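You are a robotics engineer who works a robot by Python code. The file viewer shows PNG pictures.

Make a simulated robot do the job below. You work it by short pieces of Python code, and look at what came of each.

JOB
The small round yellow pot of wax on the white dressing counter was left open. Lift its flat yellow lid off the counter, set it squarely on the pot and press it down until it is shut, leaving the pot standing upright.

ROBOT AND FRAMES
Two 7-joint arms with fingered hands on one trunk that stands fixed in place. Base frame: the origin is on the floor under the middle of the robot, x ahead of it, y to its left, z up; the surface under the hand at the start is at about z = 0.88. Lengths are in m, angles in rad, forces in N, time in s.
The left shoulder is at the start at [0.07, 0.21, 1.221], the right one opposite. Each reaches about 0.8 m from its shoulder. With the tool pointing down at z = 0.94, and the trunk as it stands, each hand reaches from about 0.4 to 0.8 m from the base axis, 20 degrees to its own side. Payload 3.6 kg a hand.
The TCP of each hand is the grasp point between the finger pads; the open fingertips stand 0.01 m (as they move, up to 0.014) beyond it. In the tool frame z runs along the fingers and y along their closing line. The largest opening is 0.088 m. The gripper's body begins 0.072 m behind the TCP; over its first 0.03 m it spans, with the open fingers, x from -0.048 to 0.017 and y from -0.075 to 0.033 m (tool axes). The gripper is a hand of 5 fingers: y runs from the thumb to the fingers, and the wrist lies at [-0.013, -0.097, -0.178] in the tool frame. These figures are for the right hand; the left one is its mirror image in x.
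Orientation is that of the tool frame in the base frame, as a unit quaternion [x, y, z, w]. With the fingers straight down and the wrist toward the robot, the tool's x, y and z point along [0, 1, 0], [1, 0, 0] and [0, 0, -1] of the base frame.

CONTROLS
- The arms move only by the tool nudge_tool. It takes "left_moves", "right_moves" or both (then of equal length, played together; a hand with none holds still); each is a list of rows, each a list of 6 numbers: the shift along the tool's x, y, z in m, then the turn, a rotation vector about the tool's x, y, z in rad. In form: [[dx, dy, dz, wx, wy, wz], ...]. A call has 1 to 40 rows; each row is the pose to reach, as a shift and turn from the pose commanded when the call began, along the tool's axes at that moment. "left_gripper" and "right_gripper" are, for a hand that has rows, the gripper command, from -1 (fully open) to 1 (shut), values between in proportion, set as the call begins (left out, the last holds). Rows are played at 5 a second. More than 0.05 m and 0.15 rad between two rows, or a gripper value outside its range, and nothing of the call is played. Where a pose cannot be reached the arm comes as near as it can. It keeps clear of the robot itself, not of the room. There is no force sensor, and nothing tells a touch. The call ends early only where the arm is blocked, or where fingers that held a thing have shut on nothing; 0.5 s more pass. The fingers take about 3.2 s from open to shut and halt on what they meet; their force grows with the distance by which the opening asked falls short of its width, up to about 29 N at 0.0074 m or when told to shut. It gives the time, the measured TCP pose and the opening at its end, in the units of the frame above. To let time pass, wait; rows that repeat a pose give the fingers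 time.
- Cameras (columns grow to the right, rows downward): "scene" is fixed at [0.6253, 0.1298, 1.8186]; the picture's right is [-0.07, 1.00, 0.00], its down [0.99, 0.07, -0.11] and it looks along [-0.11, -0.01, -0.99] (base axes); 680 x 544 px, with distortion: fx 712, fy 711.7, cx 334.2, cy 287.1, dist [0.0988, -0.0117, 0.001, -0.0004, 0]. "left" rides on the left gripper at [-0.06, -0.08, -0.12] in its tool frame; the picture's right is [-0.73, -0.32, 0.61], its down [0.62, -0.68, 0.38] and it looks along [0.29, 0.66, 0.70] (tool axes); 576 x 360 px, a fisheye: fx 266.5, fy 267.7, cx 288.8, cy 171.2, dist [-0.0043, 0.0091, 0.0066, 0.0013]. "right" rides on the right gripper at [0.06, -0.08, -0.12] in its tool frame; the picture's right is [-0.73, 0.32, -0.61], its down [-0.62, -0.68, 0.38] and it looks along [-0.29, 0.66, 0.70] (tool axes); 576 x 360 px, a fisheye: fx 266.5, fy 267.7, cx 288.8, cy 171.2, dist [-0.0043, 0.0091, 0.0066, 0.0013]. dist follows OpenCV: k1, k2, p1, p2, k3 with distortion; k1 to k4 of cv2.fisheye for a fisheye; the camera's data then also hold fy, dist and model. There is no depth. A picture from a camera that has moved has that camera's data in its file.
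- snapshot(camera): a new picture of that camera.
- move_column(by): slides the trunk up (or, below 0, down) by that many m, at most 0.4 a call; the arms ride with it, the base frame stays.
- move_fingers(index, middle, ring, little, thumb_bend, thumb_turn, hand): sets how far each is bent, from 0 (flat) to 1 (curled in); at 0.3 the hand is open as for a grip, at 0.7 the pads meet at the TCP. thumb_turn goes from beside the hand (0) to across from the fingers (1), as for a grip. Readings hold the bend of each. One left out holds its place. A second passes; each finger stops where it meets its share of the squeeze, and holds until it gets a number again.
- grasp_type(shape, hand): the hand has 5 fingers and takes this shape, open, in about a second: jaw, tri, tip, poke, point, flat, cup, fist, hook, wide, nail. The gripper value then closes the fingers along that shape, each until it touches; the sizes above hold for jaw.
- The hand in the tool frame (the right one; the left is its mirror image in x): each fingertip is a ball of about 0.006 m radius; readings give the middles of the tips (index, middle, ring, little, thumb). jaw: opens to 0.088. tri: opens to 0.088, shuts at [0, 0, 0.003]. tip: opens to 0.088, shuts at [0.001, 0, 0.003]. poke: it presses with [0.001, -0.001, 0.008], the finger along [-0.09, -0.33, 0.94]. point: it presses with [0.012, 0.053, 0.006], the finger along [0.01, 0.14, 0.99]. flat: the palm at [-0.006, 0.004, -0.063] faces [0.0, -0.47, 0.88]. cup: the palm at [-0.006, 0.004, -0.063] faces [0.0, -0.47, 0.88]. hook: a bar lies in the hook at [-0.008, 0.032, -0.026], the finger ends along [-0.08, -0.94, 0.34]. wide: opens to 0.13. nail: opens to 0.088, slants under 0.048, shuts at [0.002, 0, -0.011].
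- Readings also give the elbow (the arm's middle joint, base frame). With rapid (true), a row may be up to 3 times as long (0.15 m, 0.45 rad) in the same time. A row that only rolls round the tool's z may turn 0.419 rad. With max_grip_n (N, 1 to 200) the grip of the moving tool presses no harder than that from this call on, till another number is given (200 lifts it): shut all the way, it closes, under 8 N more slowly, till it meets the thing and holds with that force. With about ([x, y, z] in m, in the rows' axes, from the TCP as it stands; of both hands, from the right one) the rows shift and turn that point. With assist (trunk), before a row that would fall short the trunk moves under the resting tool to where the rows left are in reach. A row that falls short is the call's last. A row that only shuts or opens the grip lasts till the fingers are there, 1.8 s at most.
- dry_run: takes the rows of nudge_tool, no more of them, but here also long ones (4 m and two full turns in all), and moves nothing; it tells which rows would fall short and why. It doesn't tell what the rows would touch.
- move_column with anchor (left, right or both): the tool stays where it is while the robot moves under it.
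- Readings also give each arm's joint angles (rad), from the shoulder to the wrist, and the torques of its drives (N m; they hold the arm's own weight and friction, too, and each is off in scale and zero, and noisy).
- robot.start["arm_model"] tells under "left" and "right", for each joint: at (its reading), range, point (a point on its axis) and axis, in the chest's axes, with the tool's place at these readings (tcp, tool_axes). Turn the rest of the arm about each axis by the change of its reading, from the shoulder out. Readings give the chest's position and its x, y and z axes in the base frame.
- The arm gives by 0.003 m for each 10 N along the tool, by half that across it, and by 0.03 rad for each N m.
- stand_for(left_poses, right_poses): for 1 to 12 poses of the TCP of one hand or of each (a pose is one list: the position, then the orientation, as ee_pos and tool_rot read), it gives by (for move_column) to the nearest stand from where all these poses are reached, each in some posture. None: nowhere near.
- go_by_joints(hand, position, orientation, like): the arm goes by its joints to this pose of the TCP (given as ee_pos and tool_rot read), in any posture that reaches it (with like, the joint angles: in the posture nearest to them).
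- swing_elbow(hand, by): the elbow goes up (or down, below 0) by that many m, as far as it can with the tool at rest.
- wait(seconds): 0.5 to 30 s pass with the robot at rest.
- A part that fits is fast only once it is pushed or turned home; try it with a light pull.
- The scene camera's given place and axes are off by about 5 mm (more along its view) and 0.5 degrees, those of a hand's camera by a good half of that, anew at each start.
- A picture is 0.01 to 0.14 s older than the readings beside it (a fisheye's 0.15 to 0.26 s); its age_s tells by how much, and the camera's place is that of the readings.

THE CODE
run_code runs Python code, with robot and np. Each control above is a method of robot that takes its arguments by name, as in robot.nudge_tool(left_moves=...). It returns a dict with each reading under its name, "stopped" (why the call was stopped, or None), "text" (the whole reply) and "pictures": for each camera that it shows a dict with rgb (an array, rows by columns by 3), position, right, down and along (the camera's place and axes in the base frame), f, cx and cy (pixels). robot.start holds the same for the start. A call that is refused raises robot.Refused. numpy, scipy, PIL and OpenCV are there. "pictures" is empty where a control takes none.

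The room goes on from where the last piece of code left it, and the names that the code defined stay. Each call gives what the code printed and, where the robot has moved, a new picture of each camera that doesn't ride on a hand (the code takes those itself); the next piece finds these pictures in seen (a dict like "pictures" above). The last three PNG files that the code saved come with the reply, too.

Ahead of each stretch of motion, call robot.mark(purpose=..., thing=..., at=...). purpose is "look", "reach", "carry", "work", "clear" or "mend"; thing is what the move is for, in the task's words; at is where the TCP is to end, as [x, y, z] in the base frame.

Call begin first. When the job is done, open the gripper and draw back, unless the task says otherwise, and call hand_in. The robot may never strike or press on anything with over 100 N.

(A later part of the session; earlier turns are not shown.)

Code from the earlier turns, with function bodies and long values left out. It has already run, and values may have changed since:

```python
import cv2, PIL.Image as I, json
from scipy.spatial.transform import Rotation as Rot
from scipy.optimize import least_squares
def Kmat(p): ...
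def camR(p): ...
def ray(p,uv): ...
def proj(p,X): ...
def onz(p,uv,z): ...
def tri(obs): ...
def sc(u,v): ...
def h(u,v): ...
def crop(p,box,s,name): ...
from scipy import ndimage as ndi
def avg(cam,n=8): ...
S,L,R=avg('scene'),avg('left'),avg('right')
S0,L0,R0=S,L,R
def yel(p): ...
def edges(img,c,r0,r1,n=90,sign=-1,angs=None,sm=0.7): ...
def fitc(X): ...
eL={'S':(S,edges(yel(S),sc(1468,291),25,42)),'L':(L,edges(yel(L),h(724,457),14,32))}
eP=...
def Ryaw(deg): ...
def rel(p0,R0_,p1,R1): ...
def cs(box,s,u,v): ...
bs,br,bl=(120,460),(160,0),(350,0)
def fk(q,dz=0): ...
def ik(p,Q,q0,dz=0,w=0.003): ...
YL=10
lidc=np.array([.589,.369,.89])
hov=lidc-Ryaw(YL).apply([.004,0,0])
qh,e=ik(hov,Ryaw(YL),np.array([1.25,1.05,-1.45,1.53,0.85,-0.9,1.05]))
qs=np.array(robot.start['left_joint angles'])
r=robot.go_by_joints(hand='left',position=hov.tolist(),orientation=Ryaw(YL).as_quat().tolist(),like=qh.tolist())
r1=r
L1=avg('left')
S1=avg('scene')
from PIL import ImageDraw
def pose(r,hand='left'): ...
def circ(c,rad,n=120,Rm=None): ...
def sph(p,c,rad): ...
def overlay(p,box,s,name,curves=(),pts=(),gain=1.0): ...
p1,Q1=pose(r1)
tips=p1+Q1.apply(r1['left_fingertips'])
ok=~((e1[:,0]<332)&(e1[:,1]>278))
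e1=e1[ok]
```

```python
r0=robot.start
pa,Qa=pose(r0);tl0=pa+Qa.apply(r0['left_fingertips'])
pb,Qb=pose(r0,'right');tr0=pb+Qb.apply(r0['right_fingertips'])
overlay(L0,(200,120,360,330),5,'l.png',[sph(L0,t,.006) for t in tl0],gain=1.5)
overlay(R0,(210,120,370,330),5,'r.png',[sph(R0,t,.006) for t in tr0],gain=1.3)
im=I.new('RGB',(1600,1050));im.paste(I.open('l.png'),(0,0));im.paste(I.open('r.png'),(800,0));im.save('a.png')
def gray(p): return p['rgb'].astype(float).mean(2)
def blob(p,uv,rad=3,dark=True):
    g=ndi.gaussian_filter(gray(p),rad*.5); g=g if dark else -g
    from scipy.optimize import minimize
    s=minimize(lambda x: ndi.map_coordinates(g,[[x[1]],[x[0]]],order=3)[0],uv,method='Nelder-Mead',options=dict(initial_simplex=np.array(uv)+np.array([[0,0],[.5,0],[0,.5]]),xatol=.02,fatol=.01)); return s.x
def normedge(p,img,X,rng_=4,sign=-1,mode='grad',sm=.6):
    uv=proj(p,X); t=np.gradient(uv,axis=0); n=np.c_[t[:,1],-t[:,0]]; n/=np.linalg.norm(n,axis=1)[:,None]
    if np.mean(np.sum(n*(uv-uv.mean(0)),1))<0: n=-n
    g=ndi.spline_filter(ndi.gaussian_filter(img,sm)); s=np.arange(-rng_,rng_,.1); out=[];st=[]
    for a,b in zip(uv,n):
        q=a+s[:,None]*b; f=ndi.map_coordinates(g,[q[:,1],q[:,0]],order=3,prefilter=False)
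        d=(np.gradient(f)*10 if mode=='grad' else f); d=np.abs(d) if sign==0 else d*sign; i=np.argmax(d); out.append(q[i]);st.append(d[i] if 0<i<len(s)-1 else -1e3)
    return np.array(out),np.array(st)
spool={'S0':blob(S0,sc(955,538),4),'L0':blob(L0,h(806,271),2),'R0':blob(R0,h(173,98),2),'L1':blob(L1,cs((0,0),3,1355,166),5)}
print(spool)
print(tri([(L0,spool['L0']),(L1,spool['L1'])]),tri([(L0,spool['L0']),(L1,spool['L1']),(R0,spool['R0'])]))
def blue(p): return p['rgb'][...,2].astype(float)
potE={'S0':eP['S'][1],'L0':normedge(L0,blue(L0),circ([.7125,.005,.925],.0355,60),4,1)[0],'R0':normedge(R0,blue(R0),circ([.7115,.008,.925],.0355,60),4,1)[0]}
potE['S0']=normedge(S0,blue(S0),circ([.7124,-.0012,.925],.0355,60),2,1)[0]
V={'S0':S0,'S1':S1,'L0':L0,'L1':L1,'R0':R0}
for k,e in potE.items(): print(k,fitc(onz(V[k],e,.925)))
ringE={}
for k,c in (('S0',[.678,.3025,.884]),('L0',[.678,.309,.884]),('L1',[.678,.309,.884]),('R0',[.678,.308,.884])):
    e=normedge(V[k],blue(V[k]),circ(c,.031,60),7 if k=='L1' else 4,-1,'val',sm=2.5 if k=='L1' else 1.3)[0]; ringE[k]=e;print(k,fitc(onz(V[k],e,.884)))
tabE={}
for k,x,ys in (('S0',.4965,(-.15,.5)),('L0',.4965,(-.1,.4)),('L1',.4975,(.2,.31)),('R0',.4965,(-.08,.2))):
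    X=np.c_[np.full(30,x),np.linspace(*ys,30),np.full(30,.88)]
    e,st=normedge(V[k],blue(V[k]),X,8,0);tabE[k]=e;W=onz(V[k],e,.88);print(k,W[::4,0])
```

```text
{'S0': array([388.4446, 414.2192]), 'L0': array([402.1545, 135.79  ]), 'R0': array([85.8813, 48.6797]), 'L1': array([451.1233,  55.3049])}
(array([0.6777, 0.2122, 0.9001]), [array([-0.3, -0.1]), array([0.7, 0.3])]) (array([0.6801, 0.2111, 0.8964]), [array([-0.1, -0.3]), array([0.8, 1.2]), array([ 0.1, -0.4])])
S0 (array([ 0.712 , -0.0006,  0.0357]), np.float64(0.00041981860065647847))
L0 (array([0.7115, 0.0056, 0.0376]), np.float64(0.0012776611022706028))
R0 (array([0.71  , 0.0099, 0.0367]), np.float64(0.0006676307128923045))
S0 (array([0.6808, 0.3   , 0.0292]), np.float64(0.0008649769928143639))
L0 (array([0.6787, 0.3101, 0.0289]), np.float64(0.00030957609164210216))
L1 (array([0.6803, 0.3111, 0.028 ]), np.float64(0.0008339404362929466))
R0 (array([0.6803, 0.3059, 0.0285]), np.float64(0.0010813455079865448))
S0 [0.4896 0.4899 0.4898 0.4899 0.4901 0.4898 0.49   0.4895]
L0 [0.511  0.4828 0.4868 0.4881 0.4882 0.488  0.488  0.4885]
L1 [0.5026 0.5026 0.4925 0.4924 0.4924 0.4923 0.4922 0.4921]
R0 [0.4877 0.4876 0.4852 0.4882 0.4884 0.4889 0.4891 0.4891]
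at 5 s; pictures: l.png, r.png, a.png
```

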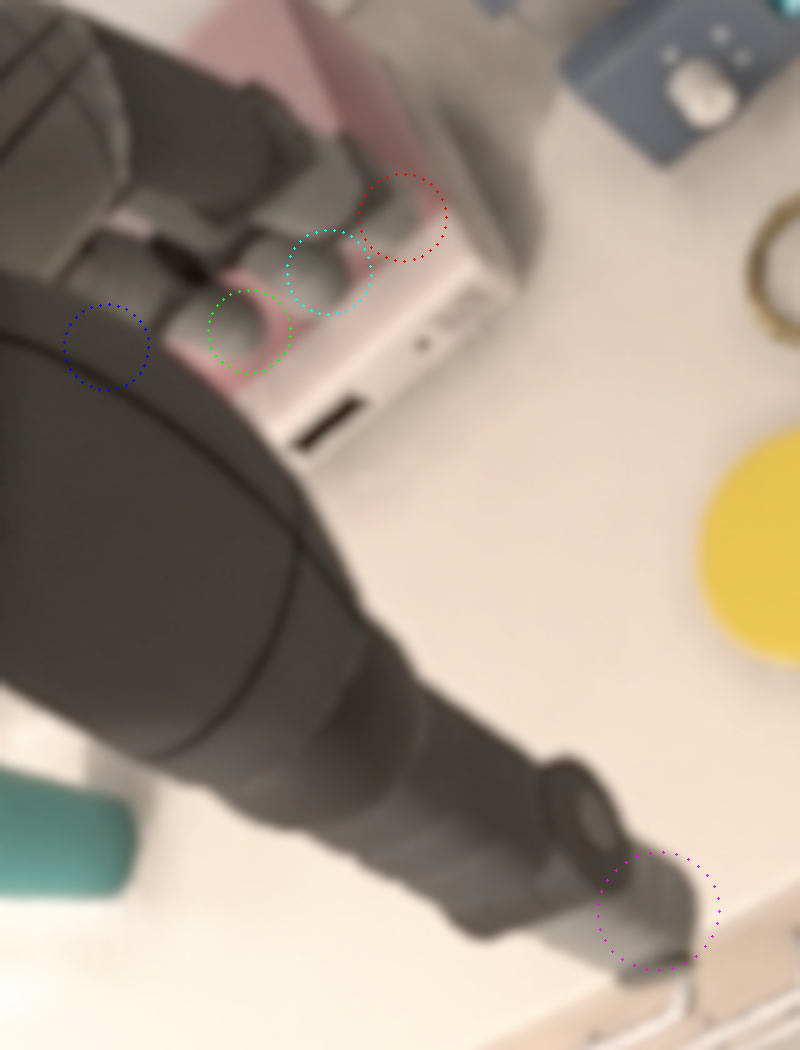

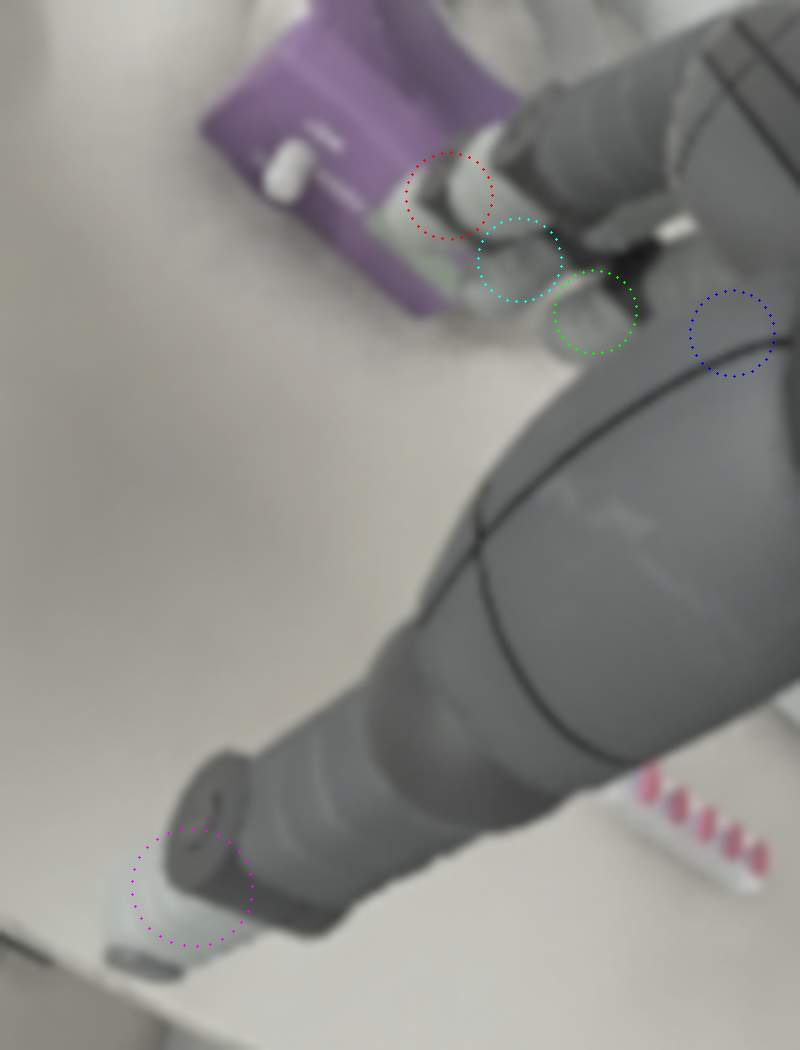

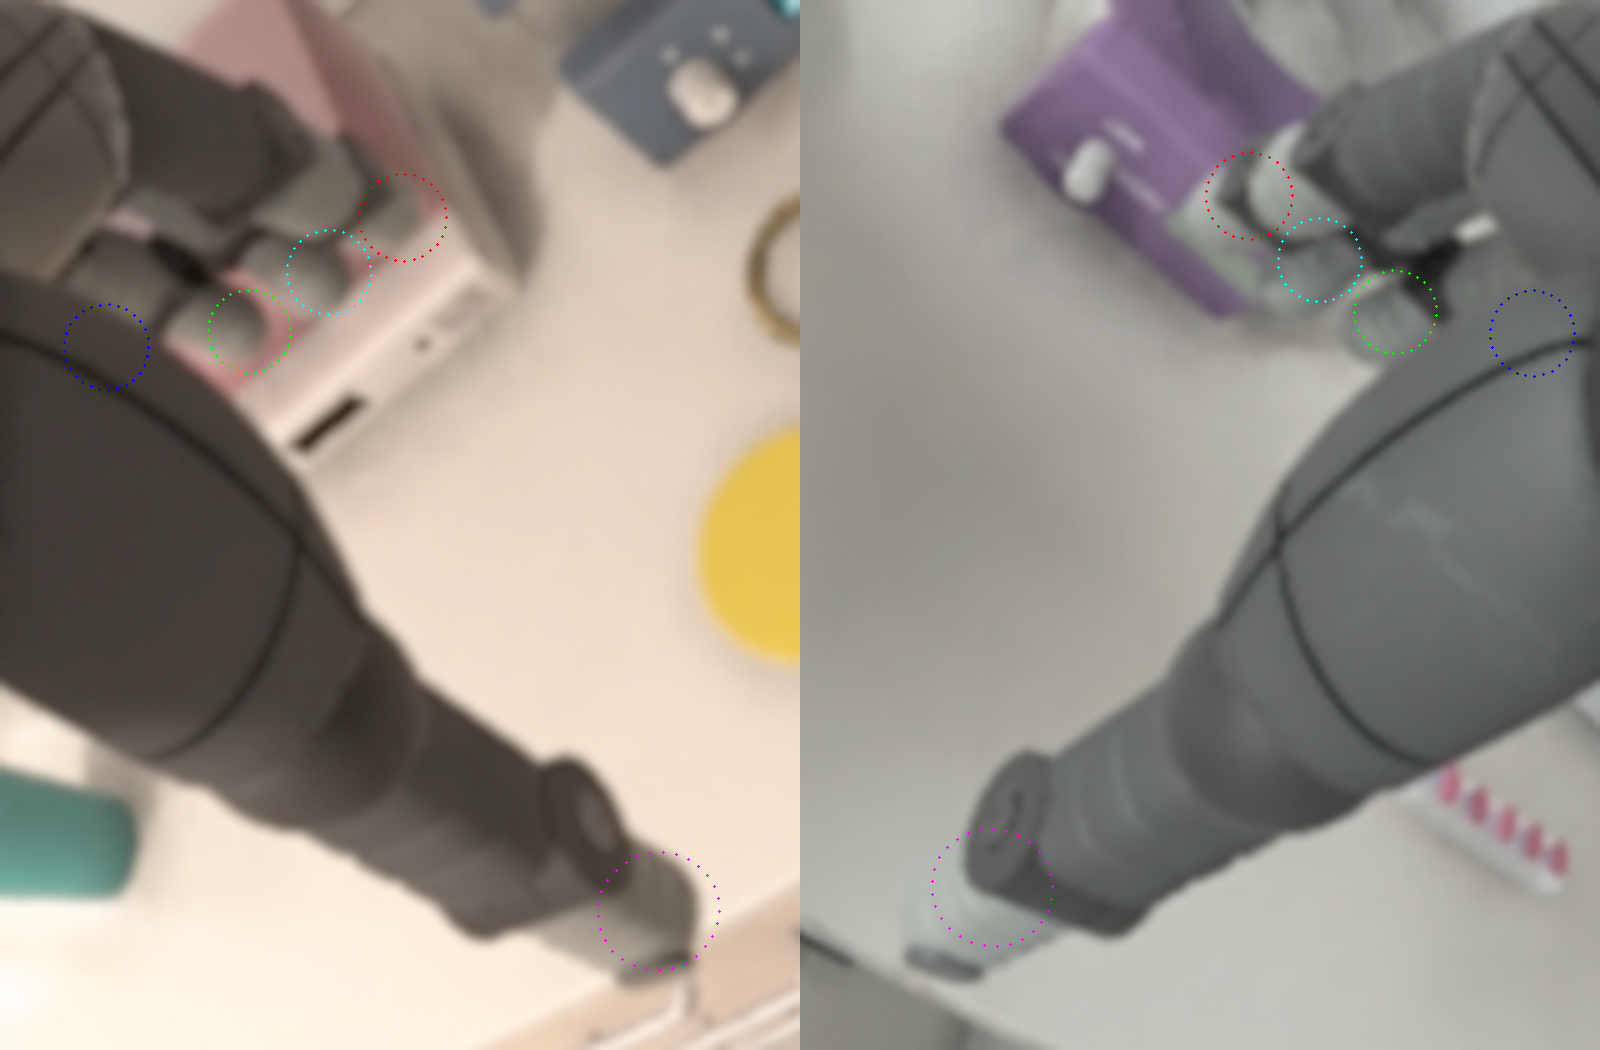

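```python
def adj(p,d):
    q=dict(p);M=camR(p);M2=M@Rot.from_rotvec(d[3:6]).as_matrix()
    q['position']=p['position']+M@d[:3];q['right'],q['down'],q['along']=M2.T;return q
def circres(p,e,c,rad):
    W=onz(p,e,c[2]);v=W[:,:2]-c[:2];a=np.arctan2(v[:,1],v[:,0])
    X=c+np.c_[rad*np.cos(a),rad*np.sin(a),0*a];X2=c+np.c_[rad*np.cos(a+.01),rad*np.sin(a+.01),0*a]
    u=proj(p,X);t=proj(p,X2)-u;t/=np.linalg.norm(t,axis=1)[:,None];return (e-u)[:,0]*t[:,1]-(e-u)[:,1]*t[:,0]
for k,x,ys in (('S0',.49,(-.15,.5)),('L0',.488,(0.02,.4)),('L1',.4923,(.23,.34)),('R0',.4885,(0,.2))):
    X=np.c_[np.full(30,x),np.linspace(*ys,30),np.full(30,.88)]
    tabE[k]=normedge(V[k],blue(V[k]),X,3,0)[0]
circles={'lid':([.589,.371,.892,.0425],{'S0':eL['S'][1],'L0':eL['L'][1],'L1':e1},.3),
 'pot':([.712,.006,.925,.036],potE,.6),'ring':([.68,.309,.884,.029],ringE,.6)}
points={'spool':([.679,.21,.897],spool,.4),
 'switch':([.779,.036,.914],{'S0':cs(bs,8,1003,228),'R0':cs(br,8,228,585),'L0':cs(bl,8,640,415)},.7),
 'knob':([.75,.3,.92],{'S0':sc(1264,780),'L1':cs((0,0),3,975,168),'L0':cs((200,120),5,708,97)},.8)}
known=[('L1',tips[0],cs((200,100),5,268,171),1.2),('L1',tips[1],cs((200,100),5,208,238),1.2),('L1',tips[2],cs((200,100),5,131,289),1.2),('L1',tips[4],cs((200,100),5,657,1215),2),
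 ('L0',tl0[0],cs((200,120),5,382,210),1.5),('L0',tl0[1],cs((200,120),5,311,272),1.5),('L0',tl0[2],cs((200,120),5,228,323),1.5),('L0',tl0[4],cs((200,120),5,638,905),2),
 ('R0',tr0[0],cs((210,120),5,424,212),1.5),('R0',tr0[1],cs((210,120),5,498,272),1.5),('R0',tr0[2],cs((210,120),5,582,324),1.5),('R0',tr0[4],cs((210,120),5,165,902),2),
 ('S1',tips[4],cs((470,270),8,405,178),1),('S1',tips[0],cs((470,270),8,510,1120),1.5),('S1',tips[3],cs((470,270),8,848,1075),1)]
def BA(V,circles,points,known,tabE,verbose=True):
    names=list(V);x0={}
    for c in 'SLR':x0['c'+c]=np.zeros(6)
    for k in names:
        if k[0]!='S':x0['v'+k]=np.zeros(6)
    for k,v in {**circles,**points}.items():x0[k]=np.array(v[0])
    x0['tab']=np.array([.49,.878,0])
    ks=list(x0);ix=np.cumsum([0]+[len(x0[k]) for k in ks])
    un=lambda x:{k:x[ix[i]:ix[i+1]] for i,k in enumerate(ks)}
    def cams(D):return {k:adj(V[k],D['c'+k[0]]+D.get('v'+k,0)) for k in names}
    def f(x,rep=False):
        D=un(x);C=cams(D);o=[D['cS']/np.array([.005,.005,.008,.009,.009,.009])]+[D['c'+c]/np.array([.0025]*3+[.008]*3) for c in 'LR']
        o+=[D[k]/np.array([.0003]*3+[.0015]*3) for k in ks if k[0]=='v']
        for k,(_,E,s) in circles.items():
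            for v,e in E.items():
                r=circres(C[v],e,D[k][:3],D[k][3])
                if rep:print(k,v,round(r.mean(),2),round(r.std(),2))
                r=r-0.6*r.mean();r=np.tanh(r/1.5)*1.5*.8+.2*r;o.append(r/s*np.sqrt(4/len(r)))
        for k,(_,E,s) in points.items():
            for v,e in E.items():
                r=proj(C[v],D[k])[0]-e;o.append(r/s)
                if rep:print(k,v,r.round(2))
        for v,X,uv,s in known:
            r=proj(C[v],X)[0]-uv;o.append(r/s)
            if rep:print('tip',v,r.round(1))
        for v,e in tabE.items():
            W=onz(C[v],e,D['tab'][1]);r=W[:,0]-D['tab'][0]-D['tab'][2]*W[:,1];o.append(np.tanh(r/.002)*2*np.sqrt(2/len(r)))
            if rep:print('tab',v,np.median(r).round(4))
        return np.concatenate(o)
    s=least_squares(f,np.concatenate([x0[k] for k in ks]),x_scale=.001,diff_step=None)
    D=un(s.x);sd=un(np.sqrt(np.diag(np.linalg.pinv(s.jac.T@s.jac))))
    if verbose:f(s.x,True)
    for k in ks:print(k,D[k],'+-',sd[k])
    print('cost',s.cost)
    return D,cams(D)
D,C=BA(V,circles,points,known,tabE)
c=D['lid']
overlay(C['L1'],(335,180,415,310),9,'l.png',[circ(c[:3]-[0,0,dz],c[3]) for dz in (0,.008,.016)],gain=1.3)
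overlay(C['R0'],(0,10,50,60),20,'r.png',[circ(c[:3]-[0,0,dz],c[3]) for dz in (0,.008,.016)],gain=1.3)
```

```text
lid S0 0.07 0.1
lid L0 0.02 0.24
lid L1 -0.14 0.33
pot S0 0.4 0.38
pot L0 -0.5 0.57
pot R0 -0.33 0.49
ring S0 -0.4 0.78
ring L0 -0.23 0.21
ring L1 0.39 0.82
ring R0 -0.06 0.47
spool S0 [-0.06  0.01]
spool L0 [ 0.25 -0.03]
spool R0 [-0.07 -0.08]
spool L1 [-0.12  0.03]
switch S0 [0.01 0.22]
switch R0 [-0.57  0.18]
switch L0 [ 0.15 -0.47]
knob S0 [-0.12  0.23]
knob L1 [-0.14 -0.39]
knob L0 [0.39 1.07]
tip L1 [-0.8 -0.1]
tip L1 [ 0.2 -0.3]
tip L1 [ 0.5 -0.7]
tip L1 [-3.   0.6]
tip L0 [1.2 0.8]
tip L0 [ 0.8 -0.5]
tip L0 [1.5 1.2]
tip L0 [-0.2  0.8]
tip R0 [ 1.4 -0.7]
tip R0 [0.8 0.1]
tip R0 [-0.9  0.1]
tip R0 [-0.5 -0.8]
tip S1 [-0.4 -0.8]
tip S1 [-0.1  1. ]
tip S1 [-0.5  0.3]
tab S0 -0.0001
tab L0 -0.0
tab L1 0.0001
tab R0 0.0
cS [ 0.001  -0.0004  0.0041 -0.0007  0.0086  0.0026] +- [0.0039 0.0039 0.0025 0.0044 0.0042 0.0035]
cL [ 0.0029  0.0013  0.0004  0.005  -0.0044  0.0014] +- [0.0006 0.0007 0.0009 0.0028 0.0025 0.0032]
cR [ 0.0031 -0.0016 -0.0002  0.0003 -0.0031 -0.0056] +- [0.0009 0.0012 0.0014 0.0053 0.0041 0.0027]
vL0 [ 0.0001  0.0001  0.0001 -0.0002 -0.0006 -0.0001] +- [0.0003 0.0003 0.0003 0.0014 0.0013 0.0014]
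vL1 [-0.     -0.0001 -0.      0.0003  0.0004  0.0001] +- [0.0003 0.0003 0.0003 0.0014 0.0014 0.0014]
vR0 [ 0.     -0.     -0.      0.     -0.0001 -0.0002] +- [0.0003 0.0003 0.0003 0.0015 0.0015 0.0015]
lid [0.5894 0.3706 0.8904 0.0426] +- [0.0006 0.0007 0.0014 0.0003]
pot [0.7098 0.0087 0.9274 0.0358] +- [0.0016 0.0009 0.0018 0.0007]
ring [0.6809 0.3093 0.8814 0.0286] +- [0.001  0.0007 0.0015 0.0006]
spool [0.6788 0.2107 0.8973] +- [0.001  0.0007 0.0012]
switch [0.7769 0.0392 0.9159] +- [0.0018 0.0011 0.0024]
knob [0.7423 0.305  0.9259] +- [0.0013 0.0009 0.0015]
tab [0.4888 0.8762 0.0036] +- [0.0013 0.0027 0.0041]
cost 25.412338226328522
at 5 s; pictures: l.png, r.png
```

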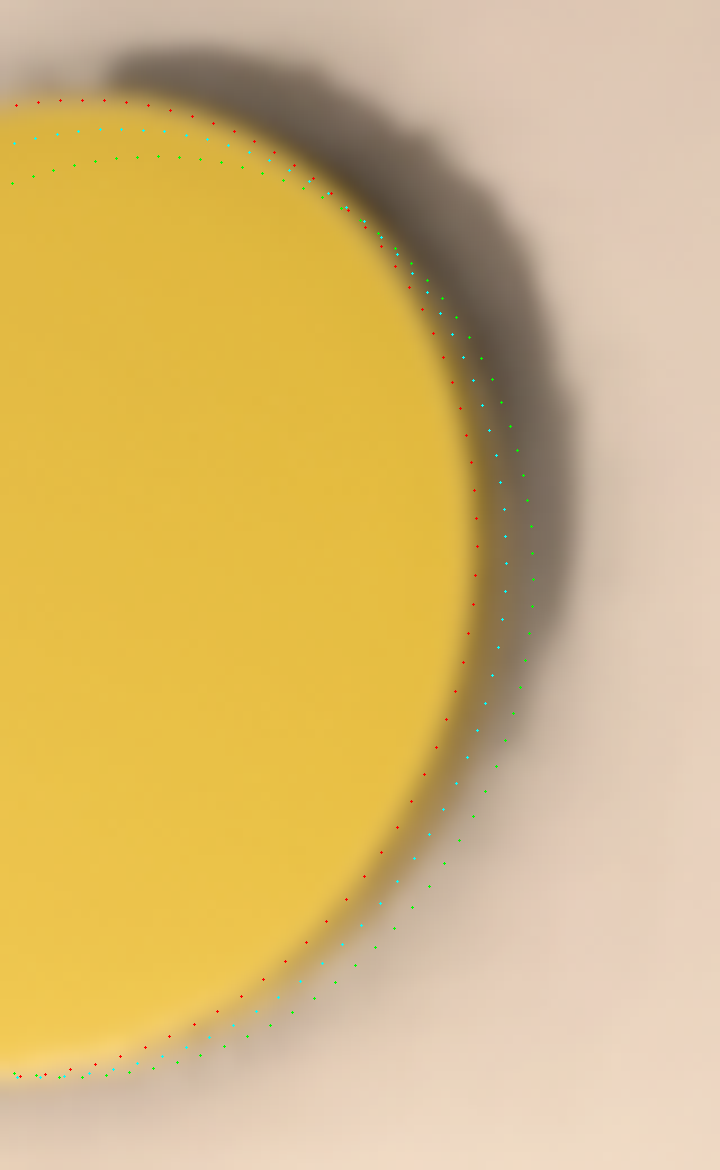

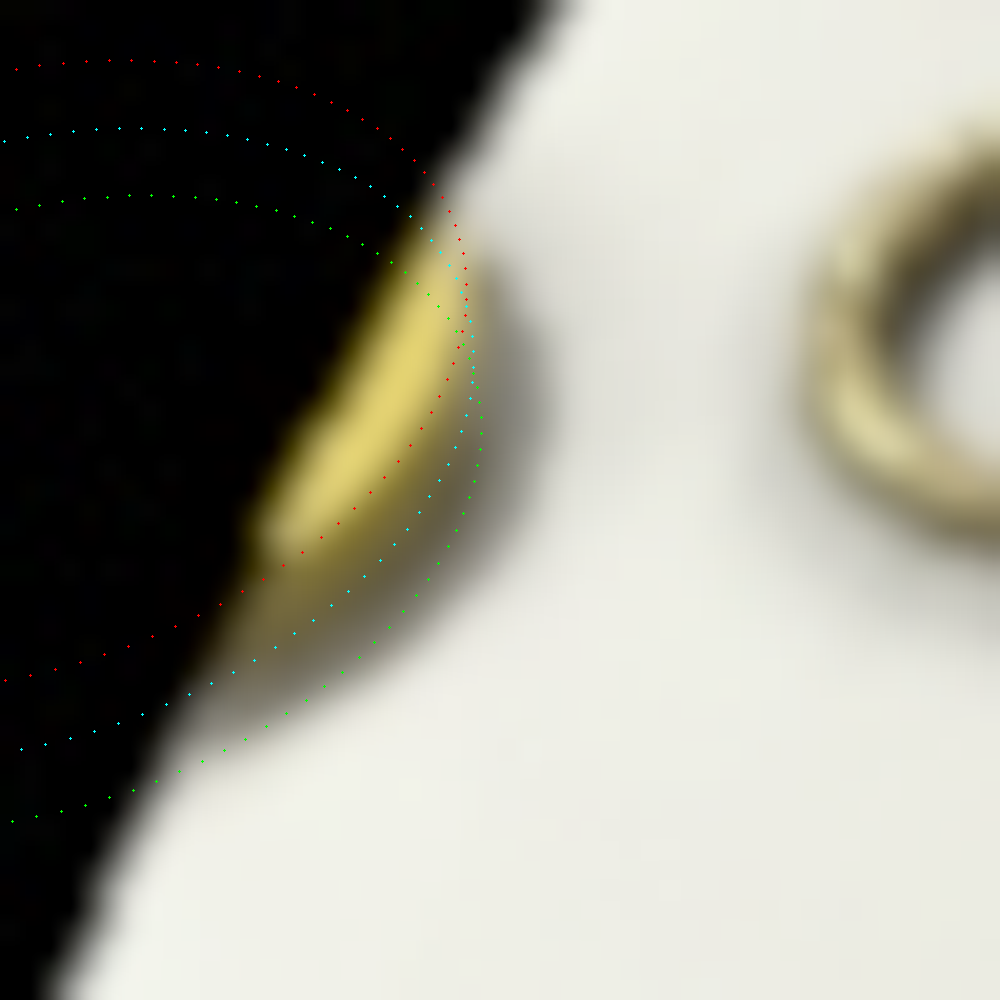

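```python
def ortho(p,c,z,half=.07,n=700,gain=1):
    g=np.linspace(-half,half,n);Y,X=np.meshgrid(g+c[1],g+c[0]);uv=proj(p,np.c_[X.ravel(),Y.ravel(),np.full(n*n,z)]).reshape(n,n,2).astype(np.float32)
    o=cv2.remap(p['f32'].astype(np.float32),uv[...,0],uv[...,1],cv2.INTER_CUBIC);return np.clip(o*gain,0,255).astype(np.uint8)
I.fromarray(np.hstack([ortho(C[k],D['lid'],.878) for k in ('S1','L1')])).save('a.png')
a=np.radians(np.linspace(-100,-5,30));X=np.c_[.5894+.005+.0426*np.cos(a),.3706-.008+.0426*np.sin(a),0*a+.878]
for k in ('S0','L0','L1'):
    e,st=normedge(C[k],blue(C[k]),X,4,1)
    for z in (.875,.878,.881):
        W=onz(C[k],e,z); s=least_squares(lambda q:np.hypot(W[:,0]-q[0],W[:,1]-q[1])-.0426,[.594,.362]); print(k,z,s.x-D['lid'][:2])
sp=D['spool']
overlay(C['L1'],(425,35,480,90),16,'l.png',[circ(sp-[0,0,dz],.0125) for dz in (0,.016,.020)],gain=1.3)
pc=D['pot'][:3]
overlay(C['R0'],(135,65,220,150),12,'r.png',[circ(pc-[0,0,dz],.0405) for dz in (0,.045,.05)],gain=1.0)
```

```text
S0 0.875 [ 0.0058 -0.0059]
S0 0.878 [ 0.0058 -0.0066]
S0 0.881 [ 0.0058 -0.0072]
L0 0.875 [ 0.0054 -0.007 ]
L0 0.878 [ 0.0039 -0.0074]
L0 0.881 [ 0.0024 -0.0078]
L1 0.875 [ 0.0074 -0.007 ]
L1 0.878 [ 0.0057 -0.0075]
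L1 0.881 [ 0.0041 -0.008 ]
at 5 s; pictures: a.png, l.png, r.png
```

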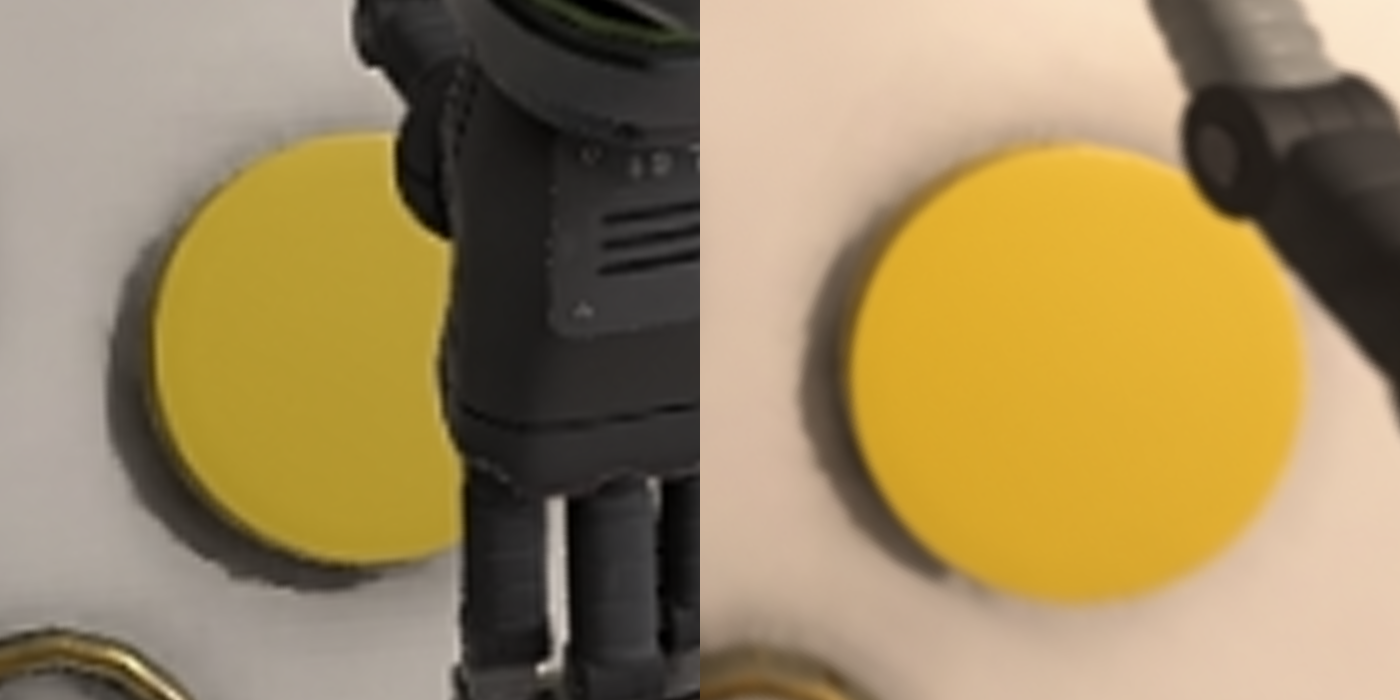

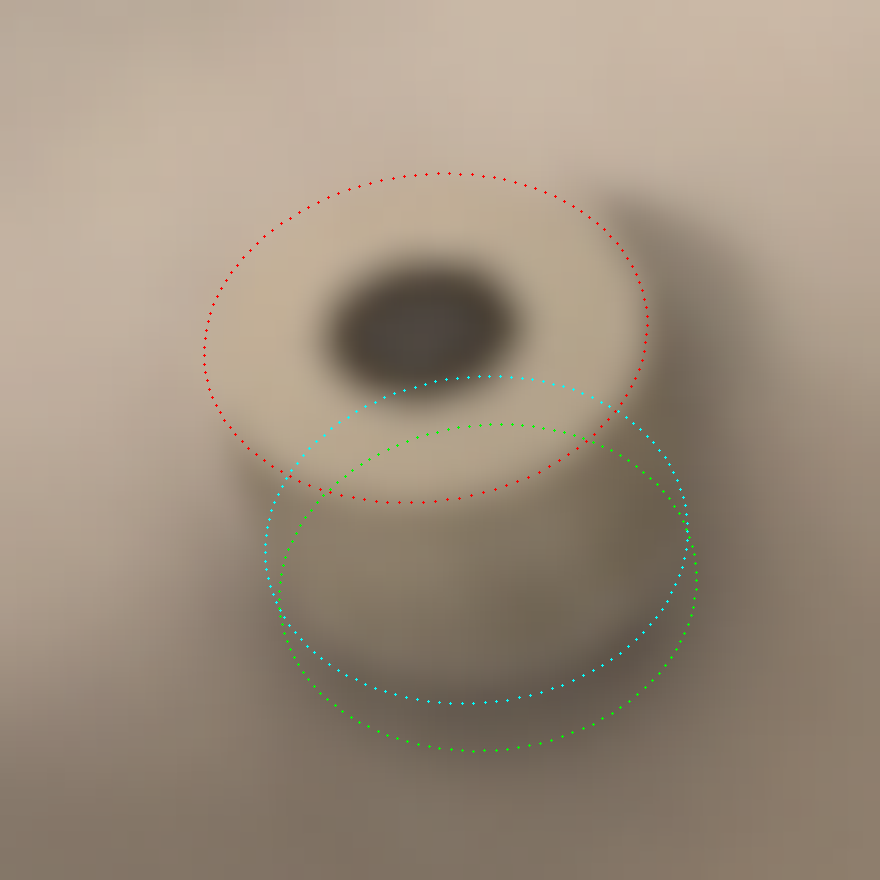

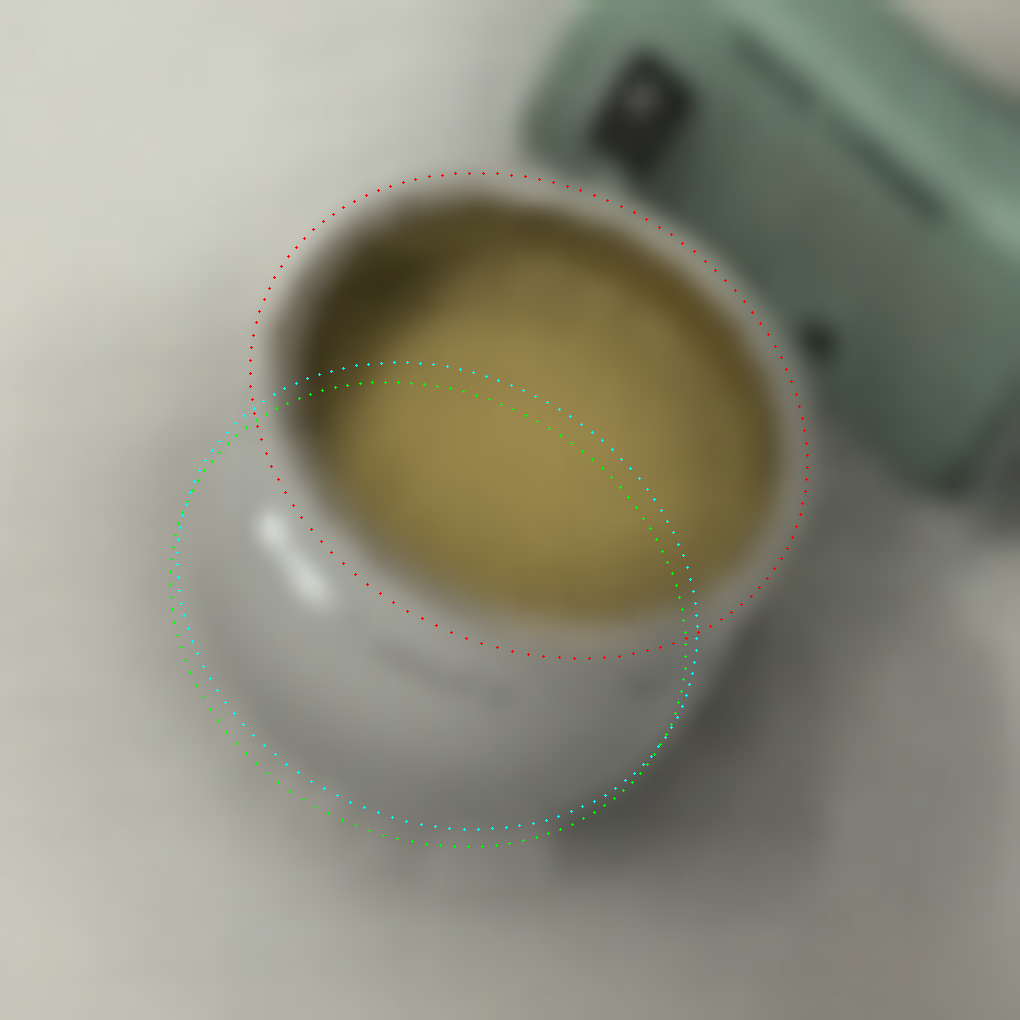

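```python
from scipy.spatial.transform import Slerp
cmd=[hov.copy(),Ryaw(YL)]
log=[]
def show(r):
    p,Q=pose(r);print('t',r['time_s'],'stopped',r['stopped'],'pos',p,'err',p-cmd[0],'roterr',(Q*cmd[1].inv()).as_rotvec(),'w',r['left_grip_width'])
    print(' tips',r['left_fingertips'],r['left_bend']);print(' q',r['left_joint angles'],'tau',r['left_joint torques'],r['chest position'])
def play(poses,**kw):
    rows=[rel(cmd[0],cmd[1],p,Q) for p,Q in poses]
    r=robot.nudge_tool(left_moves=[[float(x) for x in w] for w in rows],**kw)
    cmd[0],cmd[1]=np.array(poses[-1][0],float),poses[-1][1];log.append((cmd[0].copy(),r));show(r);return r
def line(p,Q=None,n=5,ease=True):
    Q=cmd[1] if Q is None else Q;sl=Slerp([0,1],Rot.concatenate([cmd[1],Q]));t=np.linspace(0,1,n+1)[1:]
    if ease:t=np.clip(.5*t+.5*(3*t*t-2*t**3),0,1)
    return [(cmd[0]+(np.array(p)-cmd[0])*s,sl(s)) for s in t]
gp=D['lid'][:3]-Ryaw(YL).apply([.004,0,0]);gp[2]=.890
r2=play(line(gp,n=6),left_gripper=-0.55)
L2=avg('left');S2=avg('scene')
p2,Q2=pose(r2);tips2=p2+Q2.apply(r2['left_fingertips']);print(tips2)
c=D['lid']
overlay(adj(L2,D['cL']),(200,100,460,360),4,'l.png',[circ(c[:3],c[3]),circ(c[:3]-[0,0,.01],c[3])]+[sph(L2,t,.006) for t in tips2],gain=1.3)
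```

```text
t 6.6 stopped None pos [0.59   0.3661 0.8899] err [-0.0001 -0.0006 -0.0001] roterr [-0.0043  0.001  -0.0032] w 0.0986
 tips [[-0.0056, 0.0555, -0.0004], [0.0089, 0.0572, -0.0005], [0.0232, 0.0569, -0.003], [0.0368, 0.0544, -0.0192], [0.0004, -0.0574, -0.0016]] [0.26, 0.26, 0.25, 0.2, 0.1, 0.97]
 q [1.159, 1.072, -1.478, 1.534, 0.862, -0.822, 0.92] tau [10.81, 2.77, 5.94, 0.61, -0.32, 0.21, 0.03] [0.0041, -0.0005, 1.2204]
[[0.6456 0.37   0.8902]
 [0.6448 0.3846 0.8903]
 [0.6421 0.3987 0.8927]
 [0.6373 0.4117 0.9089]
 [0.5334 0.3567 0.8916]]
at 7 s; pictures: scene, l.png
```

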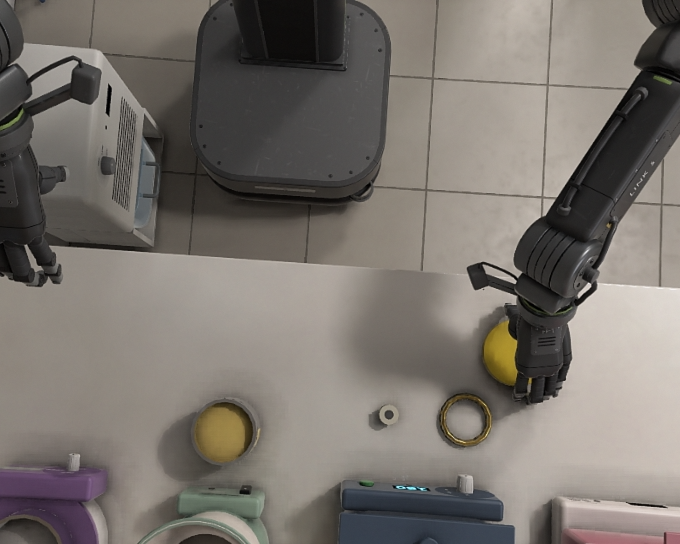

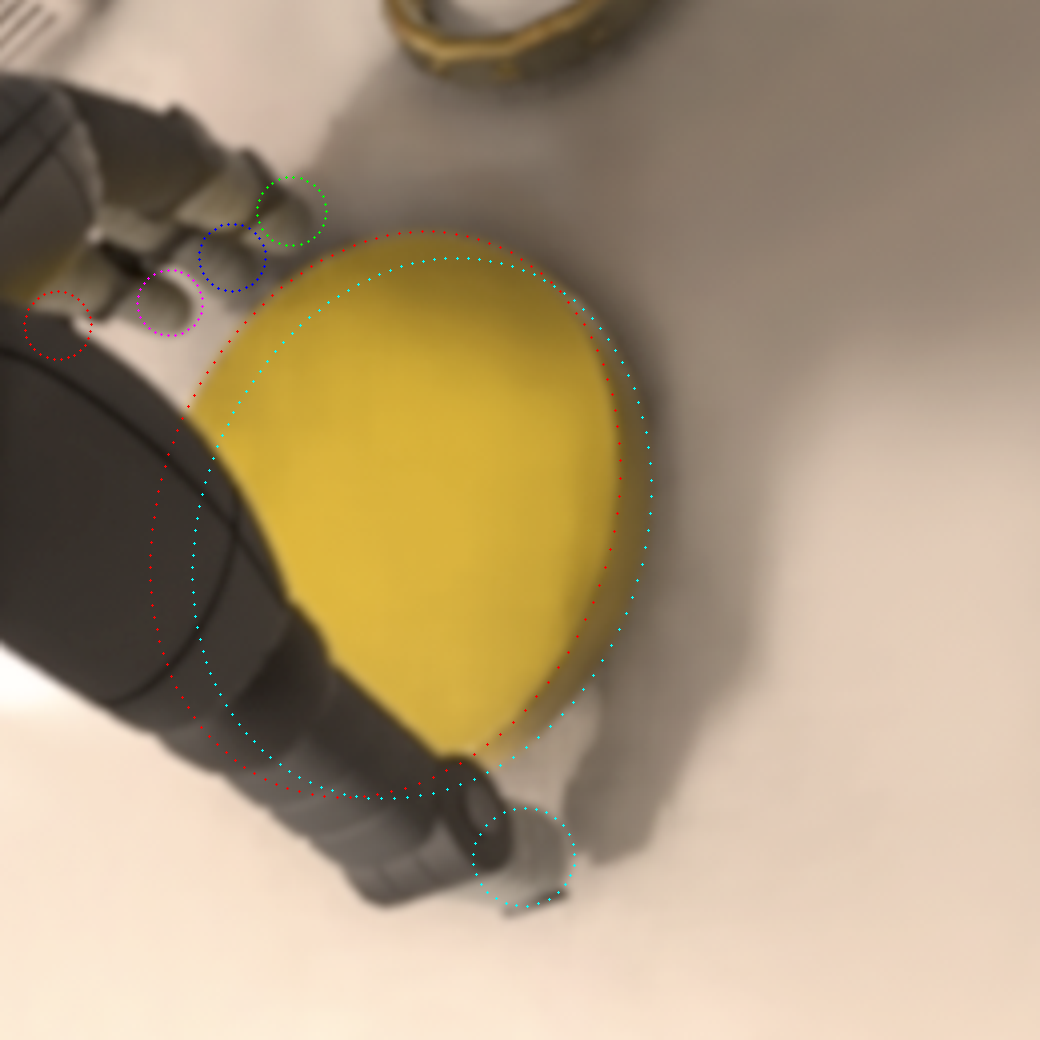

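```python
gp[2]=.888
r3=play([(gp,cmd[1])]*4,left_gripper=-0.05)
L3=avg('left')
p3,Q3=pose(r3);tips3=p3+Q3.apply(r3['left_fingertips']);print(tips3)
overlay(adj(L3,D['cL']),(200,100,460,360),4,'l.png',[circ(c[:3],c[3]),circ(c[:3]-[0,0,.01],c[3])]+[sph(L3,t,.006) for t in tips3],gain=1.3)
YP=-18
pc=D['pot'][:3]
rows=[rel(cmd[0],cmd[1],*a) for a in [(gp+[0,0,.04],Ryaw(YL)),((.68,.08,.975),Ryaw(YP+5)),((pc[0],pc[1]-.004,.96),Ryaw(YP)),((pc[0],pc[1]-.004,.91),Ryaw(YP))]]
print(robot.dry_run(left_moves=rows)['text'])
```

```text
t 8.0 stopped None pos [0.5897 0.366  0.8916] err [-0.0004 -0.0007  0.0036] roterr [-0.0059  0.0023 -0.0032] w 0.0816
 tips [[-0.005, 0.0455, 0.0027], [0.0099, 0.0468, 0.0041], [0.0242, 0.0435, 0.001], [0.0364, 0.0422, -0.0131], [-0.0002, -0.045, 0.0034]] [0.33, 0.33, 0.36, 0.38, 0.32, 0.98]
 q [1.161, 1.068, -1.477, 1.529, 0.871, -0.826, 0.911] tau [8.69, 2.17, 3.99, -0.29, -0.04, 0.04, -0.06] [0.0033, 0.0007, 1.2207]
[[0.6354 0.3688 0.8888]
 [0.6341 0.3837 0.8873]
 [0.6284 0.3973 0.8903]
 [0.6251 0.4091 0.9044]
 [0.5454 0.3581 0.8883]]
every row is in reach
left fingertips at the last pose, as now bent (base frame): [[0.752, -0.014, 0.907], [0.758, 0.0, 0.906], [0.758, 0.014, 0.909], [0.761, 0.026, 0.923], [0.667, 0.019, 0.907]]
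at 8 s; pictures: scene, l.png
```

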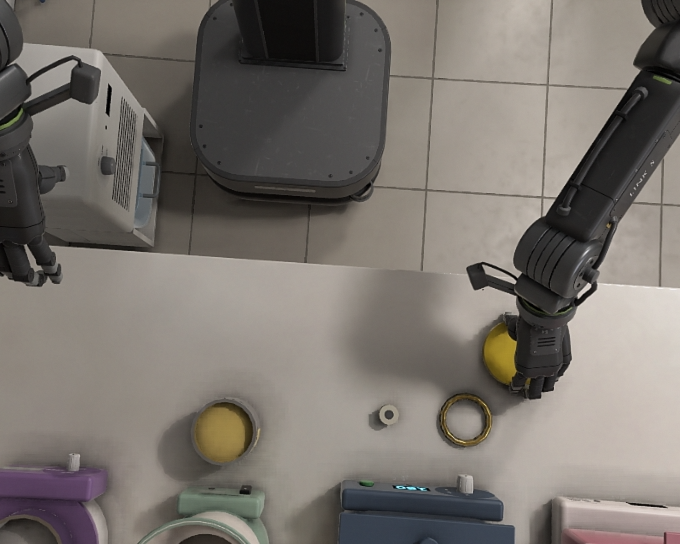

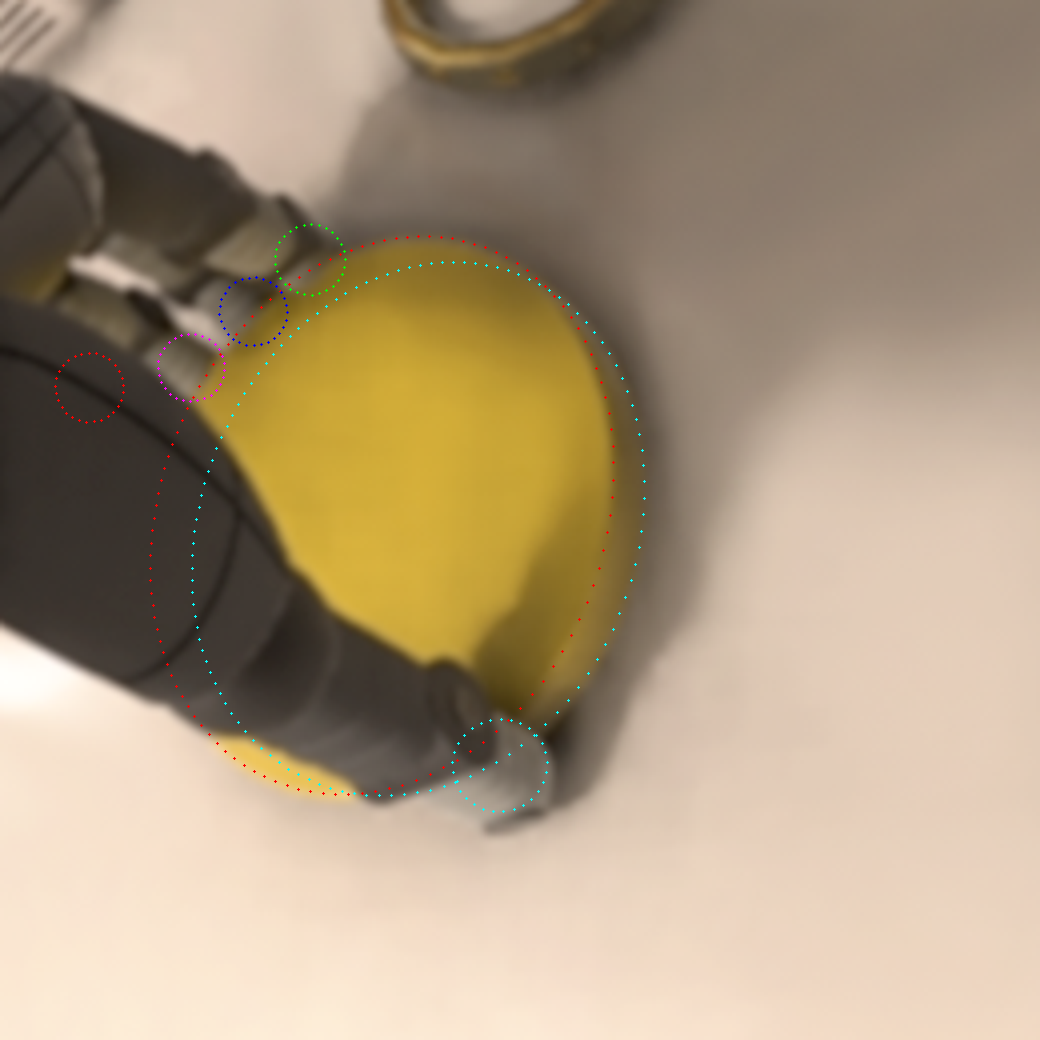

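```python
robot.mark(purpose='carry',thing='flat yellow lid',at=[float(pc[0]-.001),float(pc[1]-.004),0.935])
r4=play([(gp+[0,0,z],cmd[1]) for z in (.005,.012,.022,.035,.045)])
L4=avg('left');S4=avg('scene');R4=avg('right')
p4,Q4=pose(r4);tips4=p4+Q4.apply(r4['left_fingertips'])
lt=Q3.inv().apply(c[:3]-p3);print(lt)
cc=p4+Q4.apply(lt)
overlay(adj(L4,D['cL']),(200,100,460,360),4,'l.png',[circ(cc,c[3]),circ(cc-[0,0,.01],c[3])]+[sph(L4,t,.006) for t in tips4],gain=1.3)
```

```text
t 9.3 stopped stopped in row 5 (left hand): the held thing left the tool; the commanded pose is now the measured one pos [0.59   0.3665 0.9271] err [-0.0001 -0.0002 -0.0059] roterr [-0.0043  0.001  -0.0032] w 0.0579
 tips [[-0.0049, 0.0351, 0.004], [0.0093, 0.0346, 0.0046], [0.0235, 0.0362, 0.0008], [0.0358, 0.0378, -0.011], [0.0003, -0.0347, 0.003]] [0.43, 0.43, 0.43, 0.44, 0.45, 0.99]
 q [1.211, 1.101, -1.443, 1.585, 0.916, -0.902, 0.874] tau [11.6, 2.81, 6.2, -0.09, -0.19, 0.23, -0.07] [0.0028, 0.0004, 1.2214]
[0.0046 0.0005 0.0012]
at 9 s; pictures: scene, l.png
```

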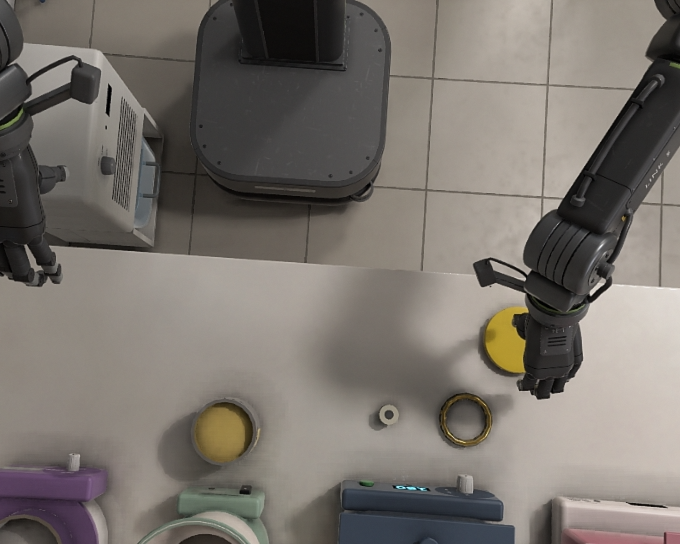

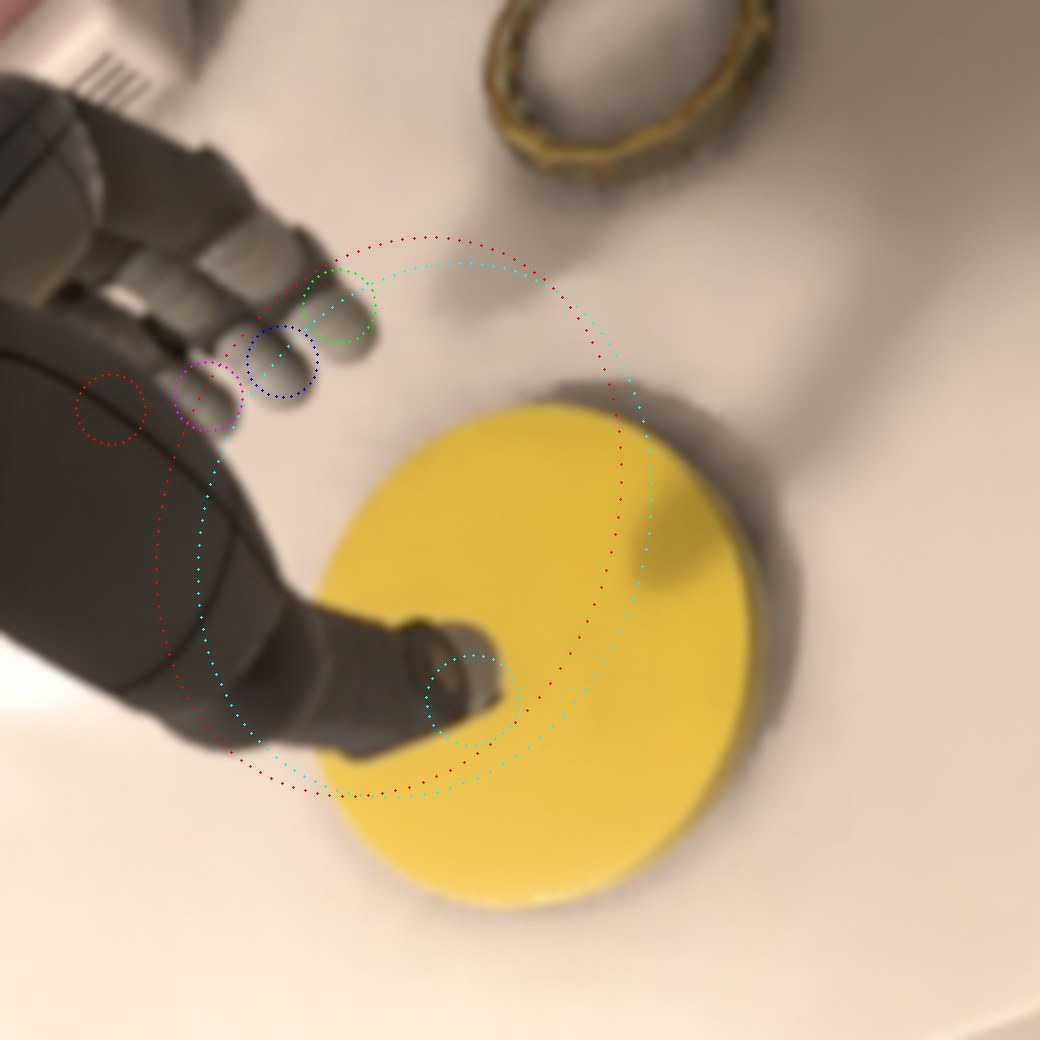

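```python
r5=robot.snapshot(camera='left');print(r5['text'])
L5=avg('left');S5=avg('scene')
def side(p,r,x,n=900):
    pp,Q=pose(r);ys=np.linspace(-.09,.09,n);zs=np.linspace(-.07,.02,n//2);Y,Z=np.meshgrid(ys,zs)
    uv=proj(adj(p,D['cL']),pp+Q.apply(np.c_[np.full(Y.size,x),Y.ravel(),Z.ravel()])).reshape(n//2,n,2).astype(np.float32)
    o=cv2.remap(p['f32'].astype(np.float32),uv[...,0],uv[...,1],cv2.INTER_CUBIC);o=(255*(np.clip(o,0,255)/255)**.65).astype(np.uint8).copy()
    for t in (r['left_fingertips'][0],r['left_fingertips'][4]):
        cv2.circle(o,(int((t[1]+.09)/.18*n),int((t[2]+.07)/.18*n)),int(.006/.18*n),(255,0,0),1)
    return o
I.fromarray(np.vstack([np.hstack([side(L0,r0,-.002),side(L1,r1,-.002)]),np.hstack([side(L2,r2,-.002),side(L3,r3,-.002)]),np.hstack([side(L5,r5 if 'left_ee_pos' in r5 else r4,-.002),side(L3,r3,-.008)])])).save('a.png')
im=I.new('RGB',(1600,800))
for i,p in enumerate((L3,L5)):
    overlay(p,(250,230,350,330),8,'t.png',gain=1.7);im.paste(I.open('t.png'),(800*i,0))
im.save('b.png')
```

```text
taken
at 9 s; pictures: a.png, t.png, b.png
```

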